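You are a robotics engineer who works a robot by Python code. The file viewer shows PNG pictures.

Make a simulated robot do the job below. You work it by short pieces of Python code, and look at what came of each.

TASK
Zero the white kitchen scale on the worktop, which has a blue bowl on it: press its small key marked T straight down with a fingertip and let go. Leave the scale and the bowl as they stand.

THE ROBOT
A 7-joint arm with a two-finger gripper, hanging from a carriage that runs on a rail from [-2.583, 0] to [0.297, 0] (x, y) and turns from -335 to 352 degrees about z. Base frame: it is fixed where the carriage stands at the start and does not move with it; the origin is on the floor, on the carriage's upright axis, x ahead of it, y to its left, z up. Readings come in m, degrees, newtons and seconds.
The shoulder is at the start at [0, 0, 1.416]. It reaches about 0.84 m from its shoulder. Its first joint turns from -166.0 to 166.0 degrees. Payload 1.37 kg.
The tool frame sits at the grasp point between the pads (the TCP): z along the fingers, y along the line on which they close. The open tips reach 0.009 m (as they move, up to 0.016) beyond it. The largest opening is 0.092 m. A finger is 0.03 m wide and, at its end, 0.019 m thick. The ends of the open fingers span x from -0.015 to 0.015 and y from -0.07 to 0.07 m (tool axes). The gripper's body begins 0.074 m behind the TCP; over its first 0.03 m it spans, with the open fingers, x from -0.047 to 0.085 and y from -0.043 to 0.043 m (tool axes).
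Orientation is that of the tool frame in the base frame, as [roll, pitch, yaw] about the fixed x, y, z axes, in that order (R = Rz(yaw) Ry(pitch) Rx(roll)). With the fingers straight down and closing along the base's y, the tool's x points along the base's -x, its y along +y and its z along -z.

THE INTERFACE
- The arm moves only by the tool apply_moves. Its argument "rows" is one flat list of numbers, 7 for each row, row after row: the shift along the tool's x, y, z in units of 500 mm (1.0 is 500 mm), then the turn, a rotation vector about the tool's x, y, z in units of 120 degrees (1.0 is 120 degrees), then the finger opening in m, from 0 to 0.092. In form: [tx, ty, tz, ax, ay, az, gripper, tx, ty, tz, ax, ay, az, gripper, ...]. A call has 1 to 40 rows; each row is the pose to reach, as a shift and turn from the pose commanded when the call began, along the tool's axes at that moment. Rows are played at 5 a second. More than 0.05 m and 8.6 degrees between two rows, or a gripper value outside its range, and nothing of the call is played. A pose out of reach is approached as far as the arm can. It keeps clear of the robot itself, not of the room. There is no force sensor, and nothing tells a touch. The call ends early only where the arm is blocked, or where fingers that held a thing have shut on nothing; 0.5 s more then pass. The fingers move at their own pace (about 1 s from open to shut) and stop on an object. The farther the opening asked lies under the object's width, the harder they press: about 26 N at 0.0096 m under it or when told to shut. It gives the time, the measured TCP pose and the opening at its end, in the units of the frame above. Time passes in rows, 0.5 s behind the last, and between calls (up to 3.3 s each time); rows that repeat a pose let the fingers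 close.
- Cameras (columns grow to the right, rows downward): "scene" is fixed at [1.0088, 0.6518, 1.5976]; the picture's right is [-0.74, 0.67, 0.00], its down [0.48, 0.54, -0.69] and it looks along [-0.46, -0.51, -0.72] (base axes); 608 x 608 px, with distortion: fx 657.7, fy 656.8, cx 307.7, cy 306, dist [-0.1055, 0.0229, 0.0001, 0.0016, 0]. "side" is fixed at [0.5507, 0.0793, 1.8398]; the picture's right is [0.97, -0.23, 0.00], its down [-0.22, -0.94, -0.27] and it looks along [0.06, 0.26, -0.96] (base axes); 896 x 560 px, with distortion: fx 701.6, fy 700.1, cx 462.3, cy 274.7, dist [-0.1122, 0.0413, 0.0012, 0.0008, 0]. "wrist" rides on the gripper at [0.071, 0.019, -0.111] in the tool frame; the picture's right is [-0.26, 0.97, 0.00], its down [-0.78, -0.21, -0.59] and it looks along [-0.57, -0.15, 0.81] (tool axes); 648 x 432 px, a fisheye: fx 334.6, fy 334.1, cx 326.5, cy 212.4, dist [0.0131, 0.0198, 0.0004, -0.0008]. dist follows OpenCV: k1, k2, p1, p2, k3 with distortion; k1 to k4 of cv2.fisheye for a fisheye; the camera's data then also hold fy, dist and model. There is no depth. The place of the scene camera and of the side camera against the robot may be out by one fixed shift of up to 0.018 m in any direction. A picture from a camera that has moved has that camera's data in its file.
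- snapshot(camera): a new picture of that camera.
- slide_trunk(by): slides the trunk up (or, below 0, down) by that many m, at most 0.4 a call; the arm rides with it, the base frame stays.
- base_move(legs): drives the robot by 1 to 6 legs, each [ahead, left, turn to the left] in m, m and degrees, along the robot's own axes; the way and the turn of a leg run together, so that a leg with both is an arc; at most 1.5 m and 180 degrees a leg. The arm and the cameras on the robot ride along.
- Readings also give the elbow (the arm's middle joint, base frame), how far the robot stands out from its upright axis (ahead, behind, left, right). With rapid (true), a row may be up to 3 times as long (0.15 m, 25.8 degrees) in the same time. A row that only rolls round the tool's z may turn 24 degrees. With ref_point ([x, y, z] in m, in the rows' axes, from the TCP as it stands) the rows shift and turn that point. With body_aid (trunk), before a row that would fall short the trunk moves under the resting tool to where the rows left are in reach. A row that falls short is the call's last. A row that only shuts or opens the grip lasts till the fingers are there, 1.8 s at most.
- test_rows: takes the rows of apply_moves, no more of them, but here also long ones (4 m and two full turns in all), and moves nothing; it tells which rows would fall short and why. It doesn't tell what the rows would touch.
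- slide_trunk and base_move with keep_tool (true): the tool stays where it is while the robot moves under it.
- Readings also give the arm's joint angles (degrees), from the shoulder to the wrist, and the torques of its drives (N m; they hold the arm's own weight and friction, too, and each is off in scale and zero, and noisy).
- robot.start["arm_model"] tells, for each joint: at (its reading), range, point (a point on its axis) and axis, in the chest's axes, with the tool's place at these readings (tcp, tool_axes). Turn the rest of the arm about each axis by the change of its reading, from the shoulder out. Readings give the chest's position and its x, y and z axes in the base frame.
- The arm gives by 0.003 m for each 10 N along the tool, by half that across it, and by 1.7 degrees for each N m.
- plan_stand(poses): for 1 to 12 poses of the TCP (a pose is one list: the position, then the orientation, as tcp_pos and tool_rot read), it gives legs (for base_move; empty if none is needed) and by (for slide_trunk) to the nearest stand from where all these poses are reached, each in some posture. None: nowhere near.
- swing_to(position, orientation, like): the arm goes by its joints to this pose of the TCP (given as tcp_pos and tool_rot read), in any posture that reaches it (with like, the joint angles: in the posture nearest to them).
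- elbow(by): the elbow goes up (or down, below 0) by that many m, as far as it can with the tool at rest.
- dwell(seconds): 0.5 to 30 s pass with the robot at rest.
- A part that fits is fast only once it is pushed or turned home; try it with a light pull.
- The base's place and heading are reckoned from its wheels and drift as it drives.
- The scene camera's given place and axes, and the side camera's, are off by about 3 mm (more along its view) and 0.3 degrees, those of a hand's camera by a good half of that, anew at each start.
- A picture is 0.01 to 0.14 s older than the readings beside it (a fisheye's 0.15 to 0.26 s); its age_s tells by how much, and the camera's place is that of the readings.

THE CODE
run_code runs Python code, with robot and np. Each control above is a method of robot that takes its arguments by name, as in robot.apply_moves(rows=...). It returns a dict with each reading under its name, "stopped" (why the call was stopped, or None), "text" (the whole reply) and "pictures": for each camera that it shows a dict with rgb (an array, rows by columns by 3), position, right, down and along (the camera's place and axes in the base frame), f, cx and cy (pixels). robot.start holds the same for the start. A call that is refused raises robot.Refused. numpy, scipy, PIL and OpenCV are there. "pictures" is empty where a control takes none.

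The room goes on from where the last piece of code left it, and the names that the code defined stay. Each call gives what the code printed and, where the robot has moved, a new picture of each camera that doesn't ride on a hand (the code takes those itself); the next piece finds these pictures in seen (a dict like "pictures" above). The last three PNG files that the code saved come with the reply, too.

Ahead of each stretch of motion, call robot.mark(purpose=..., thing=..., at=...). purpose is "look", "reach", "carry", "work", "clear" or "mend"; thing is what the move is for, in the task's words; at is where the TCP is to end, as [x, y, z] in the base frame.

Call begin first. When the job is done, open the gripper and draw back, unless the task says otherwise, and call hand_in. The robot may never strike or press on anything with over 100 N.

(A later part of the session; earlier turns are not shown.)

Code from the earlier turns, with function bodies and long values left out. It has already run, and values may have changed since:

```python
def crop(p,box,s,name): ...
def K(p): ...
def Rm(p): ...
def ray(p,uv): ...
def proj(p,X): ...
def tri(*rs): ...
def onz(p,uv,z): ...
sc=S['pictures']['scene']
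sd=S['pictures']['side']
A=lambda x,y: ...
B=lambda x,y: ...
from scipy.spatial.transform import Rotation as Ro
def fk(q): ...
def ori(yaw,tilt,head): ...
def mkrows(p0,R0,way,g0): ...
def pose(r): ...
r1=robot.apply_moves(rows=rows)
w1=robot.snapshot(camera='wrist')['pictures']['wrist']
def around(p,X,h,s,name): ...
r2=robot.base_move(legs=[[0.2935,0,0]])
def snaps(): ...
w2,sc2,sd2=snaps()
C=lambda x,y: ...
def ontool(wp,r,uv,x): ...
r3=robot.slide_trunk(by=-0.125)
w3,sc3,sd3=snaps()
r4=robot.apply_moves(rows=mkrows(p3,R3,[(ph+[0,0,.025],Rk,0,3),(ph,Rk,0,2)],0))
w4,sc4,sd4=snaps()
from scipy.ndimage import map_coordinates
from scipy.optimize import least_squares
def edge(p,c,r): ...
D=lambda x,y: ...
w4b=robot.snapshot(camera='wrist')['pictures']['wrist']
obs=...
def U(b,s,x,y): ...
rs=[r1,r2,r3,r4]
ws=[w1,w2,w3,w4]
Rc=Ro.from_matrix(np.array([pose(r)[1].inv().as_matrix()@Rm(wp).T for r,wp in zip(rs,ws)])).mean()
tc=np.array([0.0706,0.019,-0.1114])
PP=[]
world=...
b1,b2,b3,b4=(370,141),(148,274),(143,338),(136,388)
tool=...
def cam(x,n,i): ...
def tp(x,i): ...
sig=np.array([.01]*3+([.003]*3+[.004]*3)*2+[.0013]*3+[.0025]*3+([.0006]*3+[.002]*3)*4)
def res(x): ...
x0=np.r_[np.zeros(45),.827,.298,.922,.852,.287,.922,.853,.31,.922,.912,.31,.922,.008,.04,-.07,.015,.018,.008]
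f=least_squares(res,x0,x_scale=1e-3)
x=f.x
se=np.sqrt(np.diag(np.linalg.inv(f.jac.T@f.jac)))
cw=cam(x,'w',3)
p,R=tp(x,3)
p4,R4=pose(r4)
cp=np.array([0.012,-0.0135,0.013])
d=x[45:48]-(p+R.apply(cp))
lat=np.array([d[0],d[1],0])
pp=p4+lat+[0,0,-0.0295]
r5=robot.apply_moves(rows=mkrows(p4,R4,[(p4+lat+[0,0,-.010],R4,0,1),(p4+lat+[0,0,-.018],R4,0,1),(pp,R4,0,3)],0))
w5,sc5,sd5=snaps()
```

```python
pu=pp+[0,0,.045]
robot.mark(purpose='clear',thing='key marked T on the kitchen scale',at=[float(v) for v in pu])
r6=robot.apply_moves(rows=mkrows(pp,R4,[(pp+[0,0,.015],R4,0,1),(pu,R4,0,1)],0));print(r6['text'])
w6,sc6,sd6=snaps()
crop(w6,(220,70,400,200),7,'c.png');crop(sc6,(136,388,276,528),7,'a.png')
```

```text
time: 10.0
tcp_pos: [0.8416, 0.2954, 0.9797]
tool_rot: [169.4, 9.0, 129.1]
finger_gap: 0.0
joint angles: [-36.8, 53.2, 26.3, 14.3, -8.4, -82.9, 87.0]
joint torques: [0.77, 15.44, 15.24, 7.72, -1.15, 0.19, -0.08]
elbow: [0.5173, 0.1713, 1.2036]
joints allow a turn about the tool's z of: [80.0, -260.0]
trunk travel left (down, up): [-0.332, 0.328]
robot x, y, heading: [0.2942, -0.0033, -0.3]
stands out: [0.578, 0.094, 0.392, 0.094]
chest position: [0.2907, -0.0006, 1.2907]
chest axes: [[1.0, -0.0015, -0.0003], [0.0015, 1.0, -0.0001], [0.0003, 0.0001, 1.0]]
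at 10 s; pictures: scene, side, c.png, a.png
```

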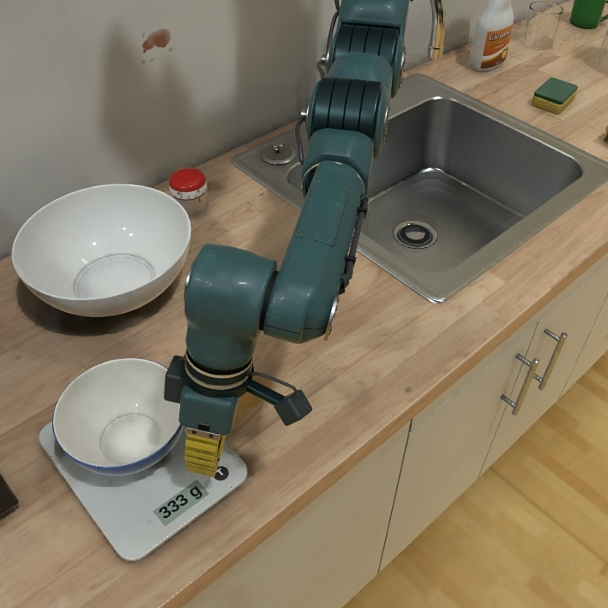

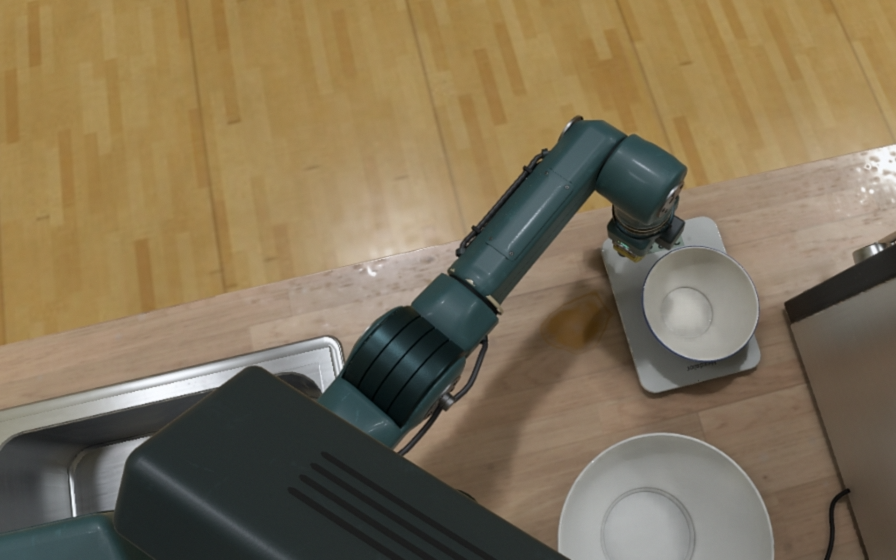

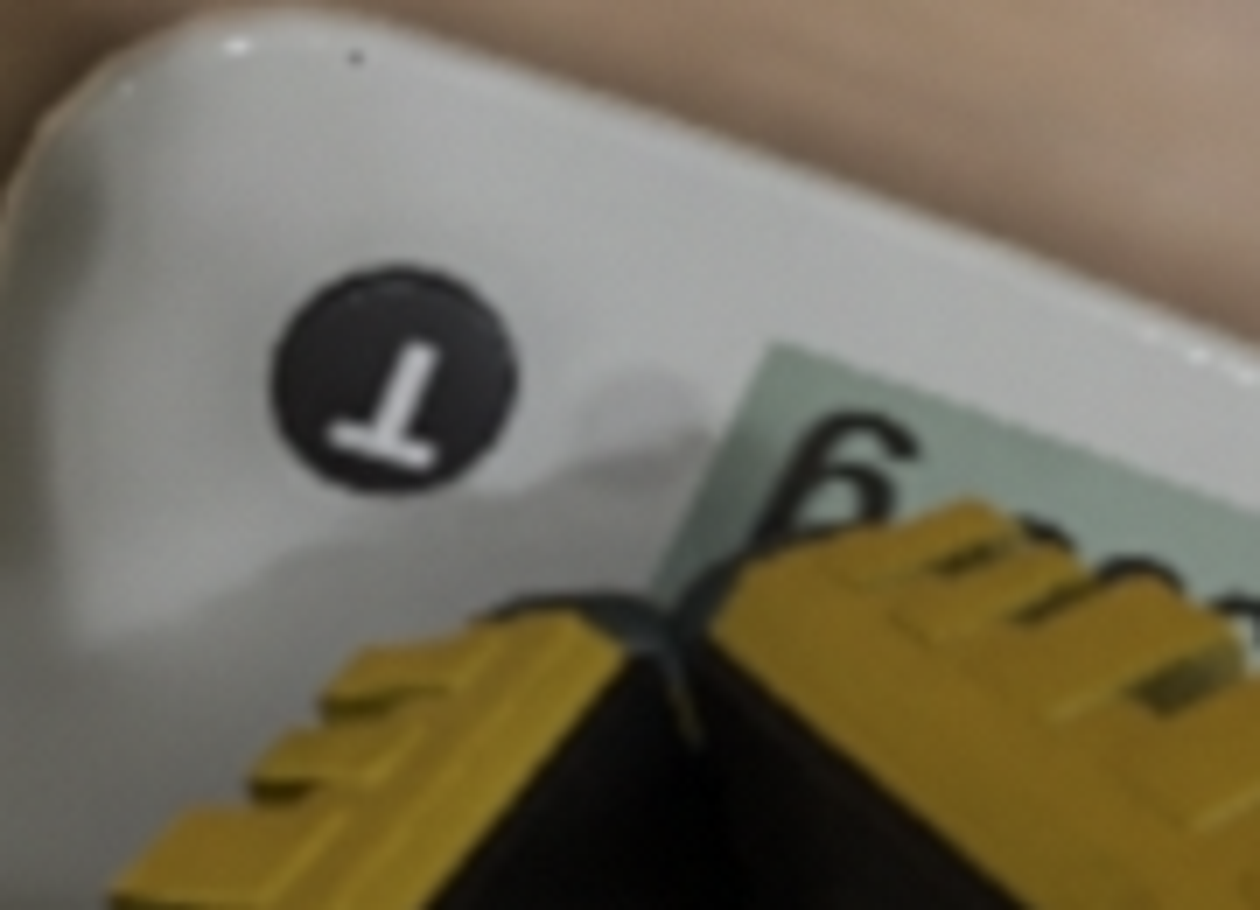

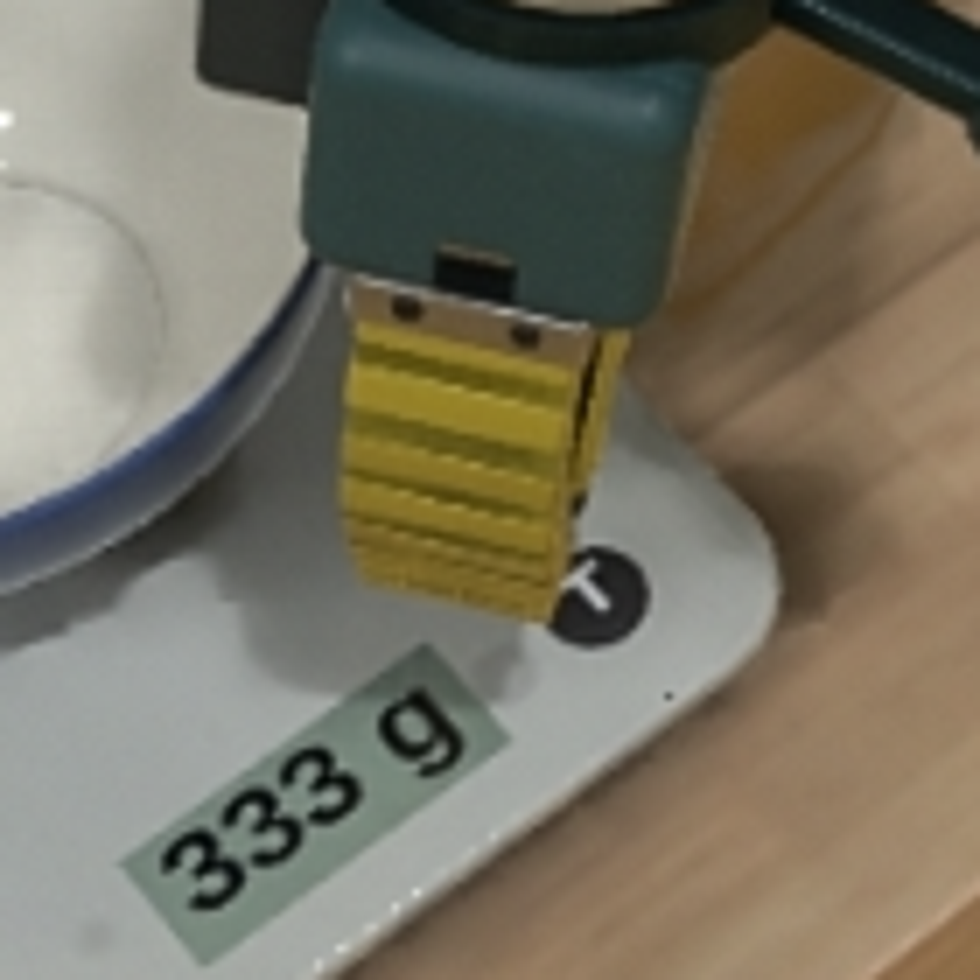

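```python
r7=robot.dwell(seconds=1.5);print(r7['text'])
w7,sc7,sd7=snaps()
crop(sc7,(136,388,276,528),7,'a.png')
g=(np.clip(np.asarray(w5['rgb'])/255.*1.6,0,1)**0.6*255).astype(np.uint8)
crop({'rgb':g},(250,130,340,190),14,'c.png')
g=(np.clip(np.asarray(w4['rgb'])/255.*1.6,0,1)**0.6*255).astype(np.uint8)
crop({'rgb':g},(250,110,340,170),14,'b.png')
```

```text
time: 11.5
tcp_pos: [0.8421, 0.2958, 0.9802]
tool_rot: [169.4, 9.0, 129.1]
finger_gap: 0.0
joint angles: [-36.8, 53.4, 26.2, 14.2, -8.5, -82.9, 87.0]
joint torques: [0.86, 15.06, 14.68, 7.33, -1.11, 0.19, -0.03]
elbow: [0.5184, 0.1709, 1.2072]
trunk travel left (down, up): [-0.332, 0.328]
robot x, y, heading: [0.2942, -0.0033, -0.3]
stands out: [0.579, 0.094, 0.392, 0.094]
chest position: [0.2909, -0.0005, 1.2908]
chest axes: [[1.0, -0.0014, 0.0], [0.0014, 1.0, 0.0], [0.0, 0.0, 1.0]]
at 11 s; pictures: scene, side, a.png, c.png, b.png
```

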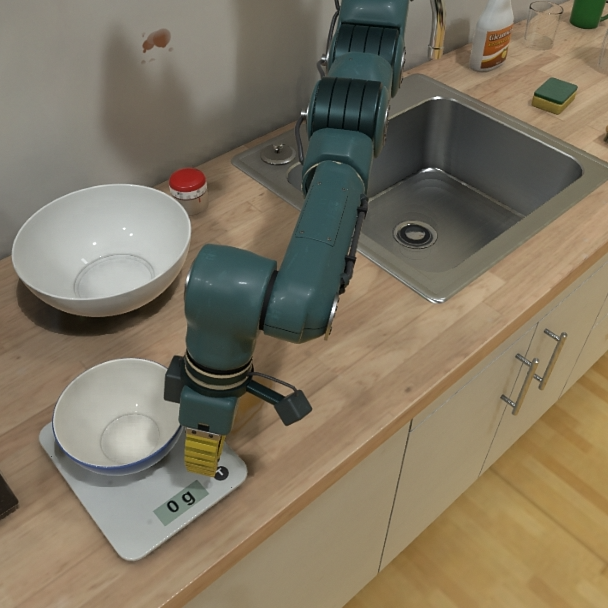

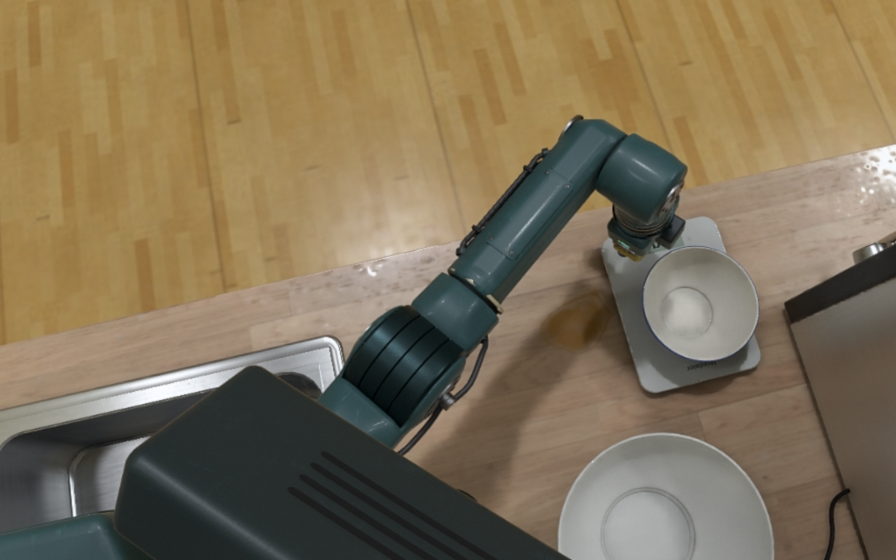

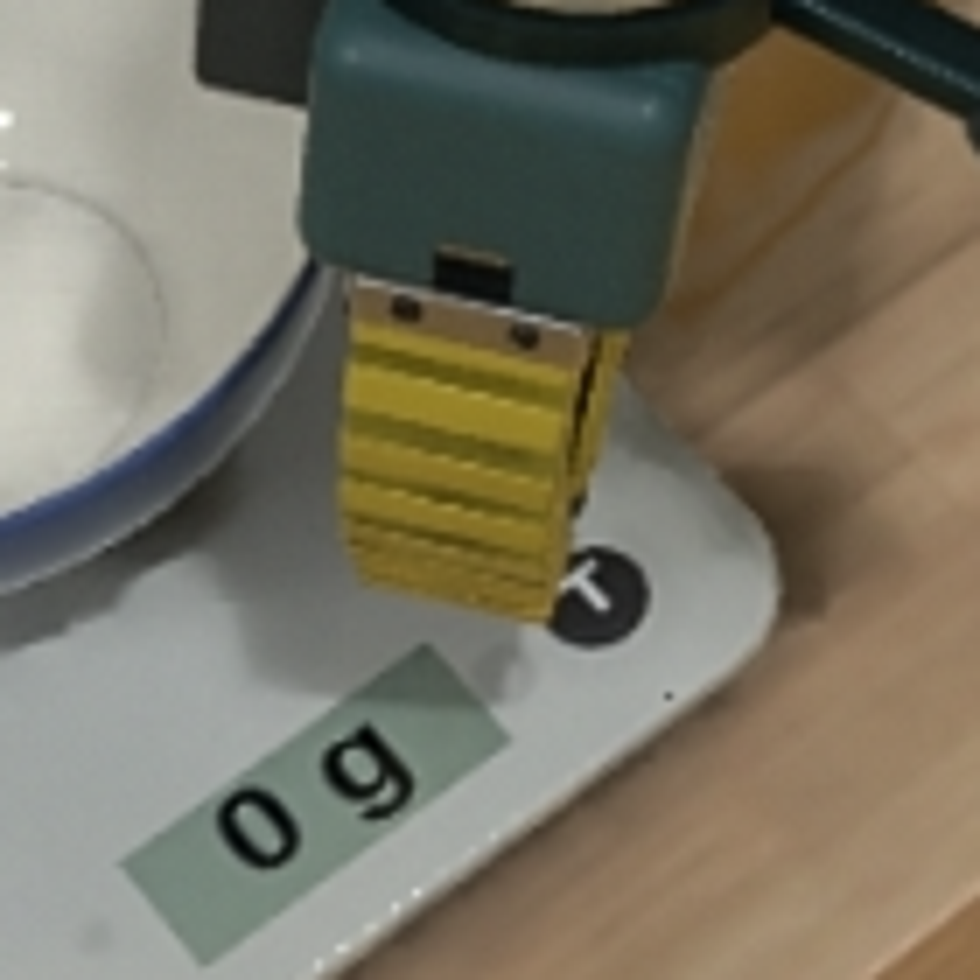

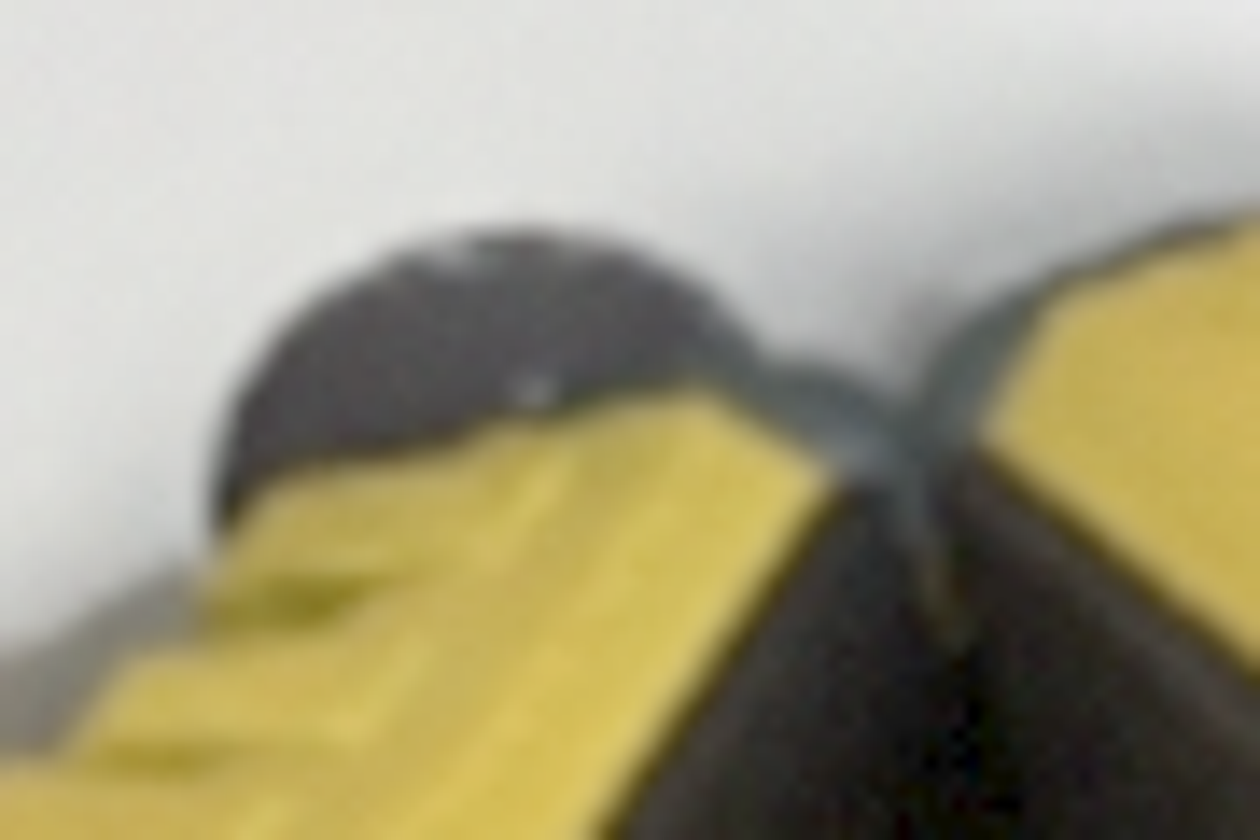

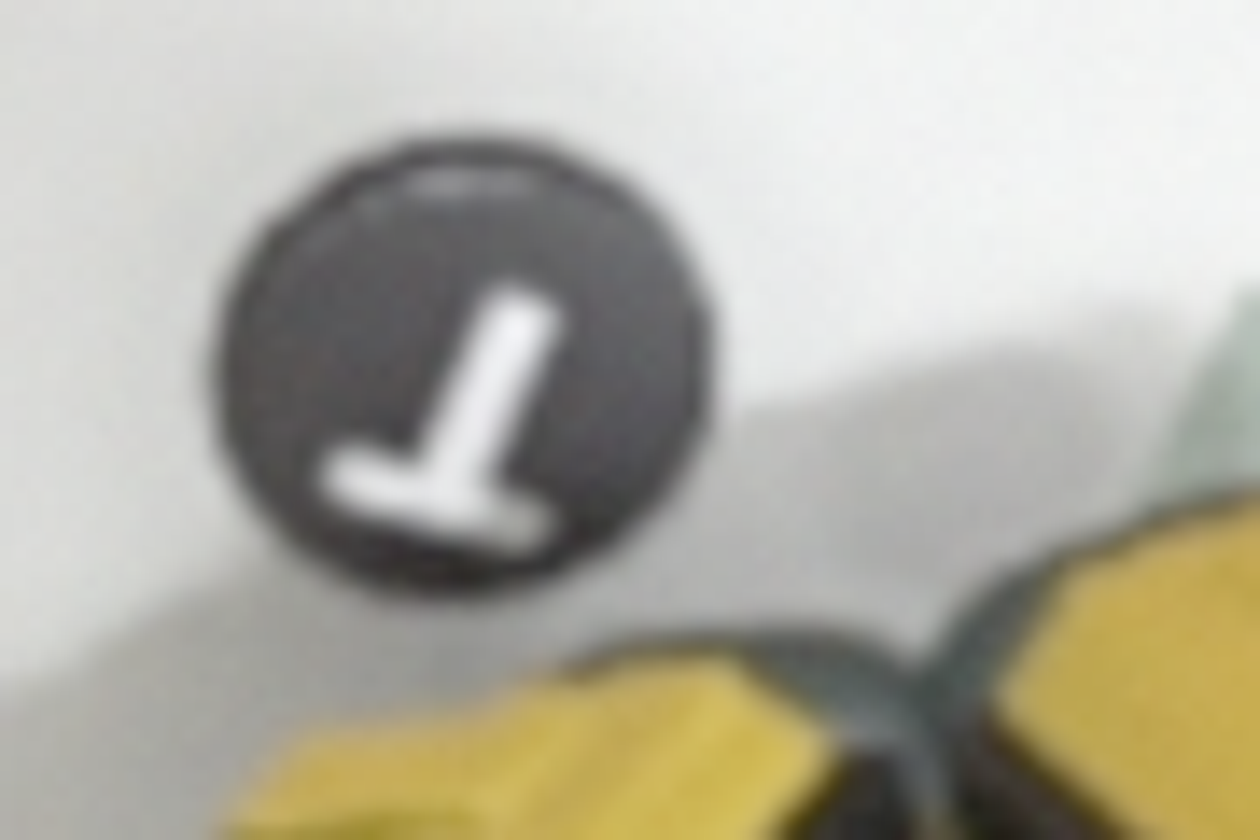

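```python
p7,R7=pose(r7);pe=p7+[-.045,.012,.135]
rows=mkrows(p7,R7,[(p7+[-.01,.003,.04],R7,0,1),(pe,R7,0.092,4)],0)
t=robot.test_rows(rows=rows)['text'];print(t)
if 'every row' in t:
    robot.mark(purpose='clear',thing='kitchen scale',at=[float(v) for v in pe])
    r8=robot.apply_moves(rows=rows);print(r8['text'])
    w8,sc8,sd8=snaps();crop(sc8,(20,340,280,580),4,'a.png')
```

```text
every row is in reach
time: 13.0
tcp_pos: [0.7986, 0.3095, 1.1145]
tool_rot: [169.3, 8.9, 129.1]
finger_gap: 0.092
joint angles: [-40.5, 49.0, 42.8, 23.7, -9.2, -104.8, 87.2]
joint torques: [0.85, 14.61, 14.42, 6.3, -0.99, 0.11, -0.04]
elbow: [0.4963, 0.1811, 1.2247]
joints allow a turn about the tool's z of: [80.0, -260.0]
trunk travel left (down, up): [-0.332, 0.328]
robot x, y, heading: [0.2942, -0.0033, -0.3]
stands out: [0.569, 0.094, 0.405, 0.094]
chest position: [0.2909, -0.0004, 1.2908]
chest axes: [[1.0, -0.0014, 0.0], [0.0014, 1.0, 0.0], [0.0, 0.0, 1.0]]
at 13 s; pictures: scene, side, a.png
```

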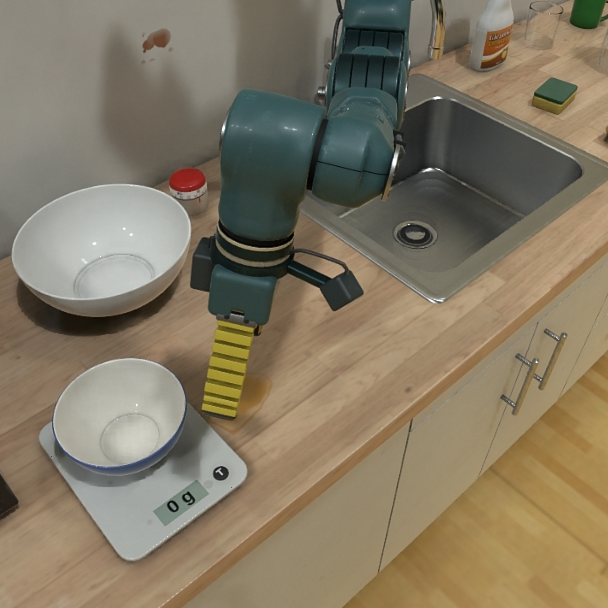

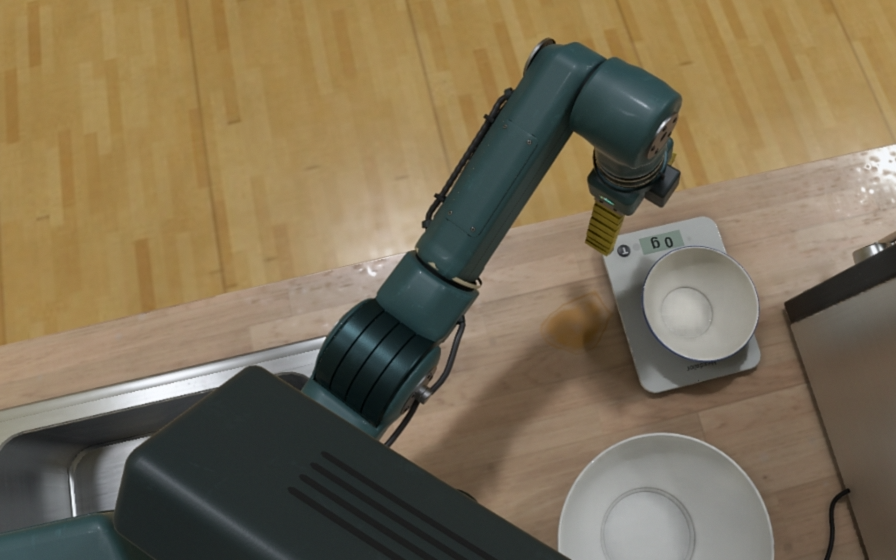

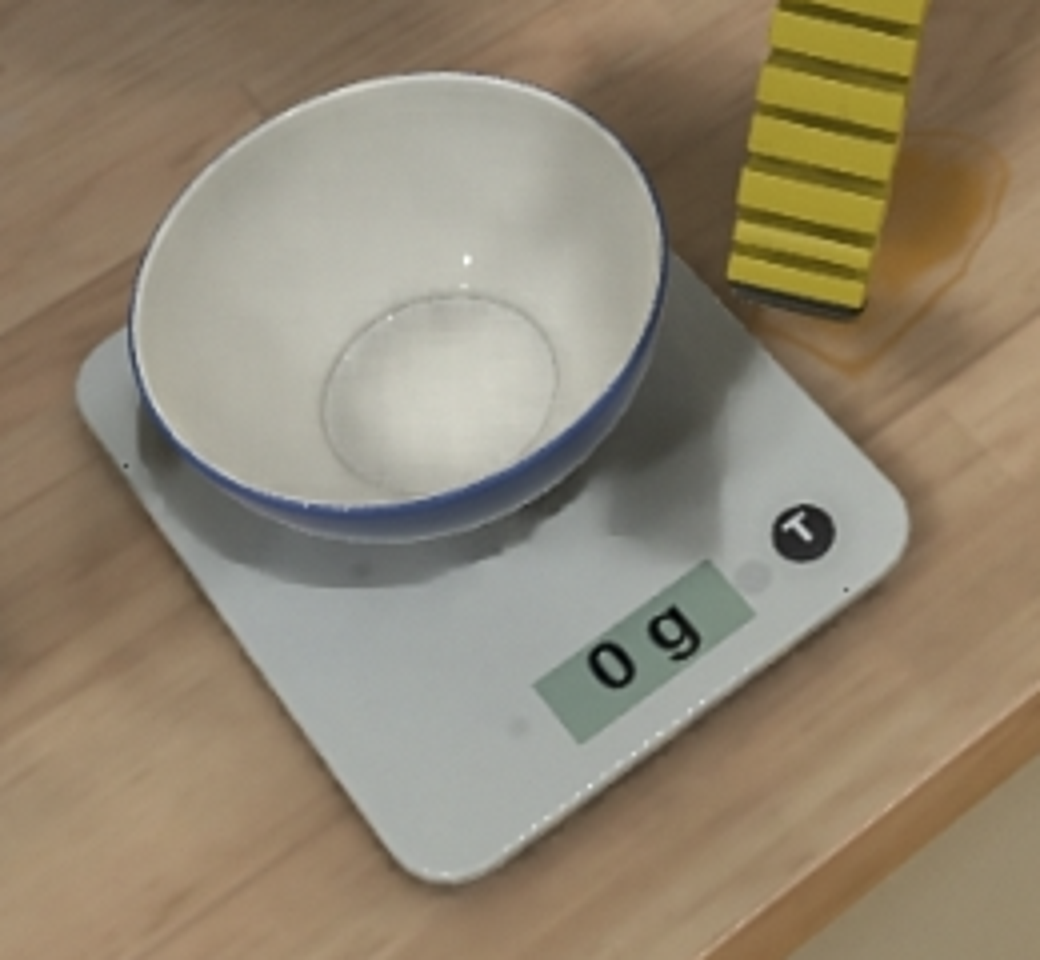

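Request:
hand_in()

```text
Handed in.
```

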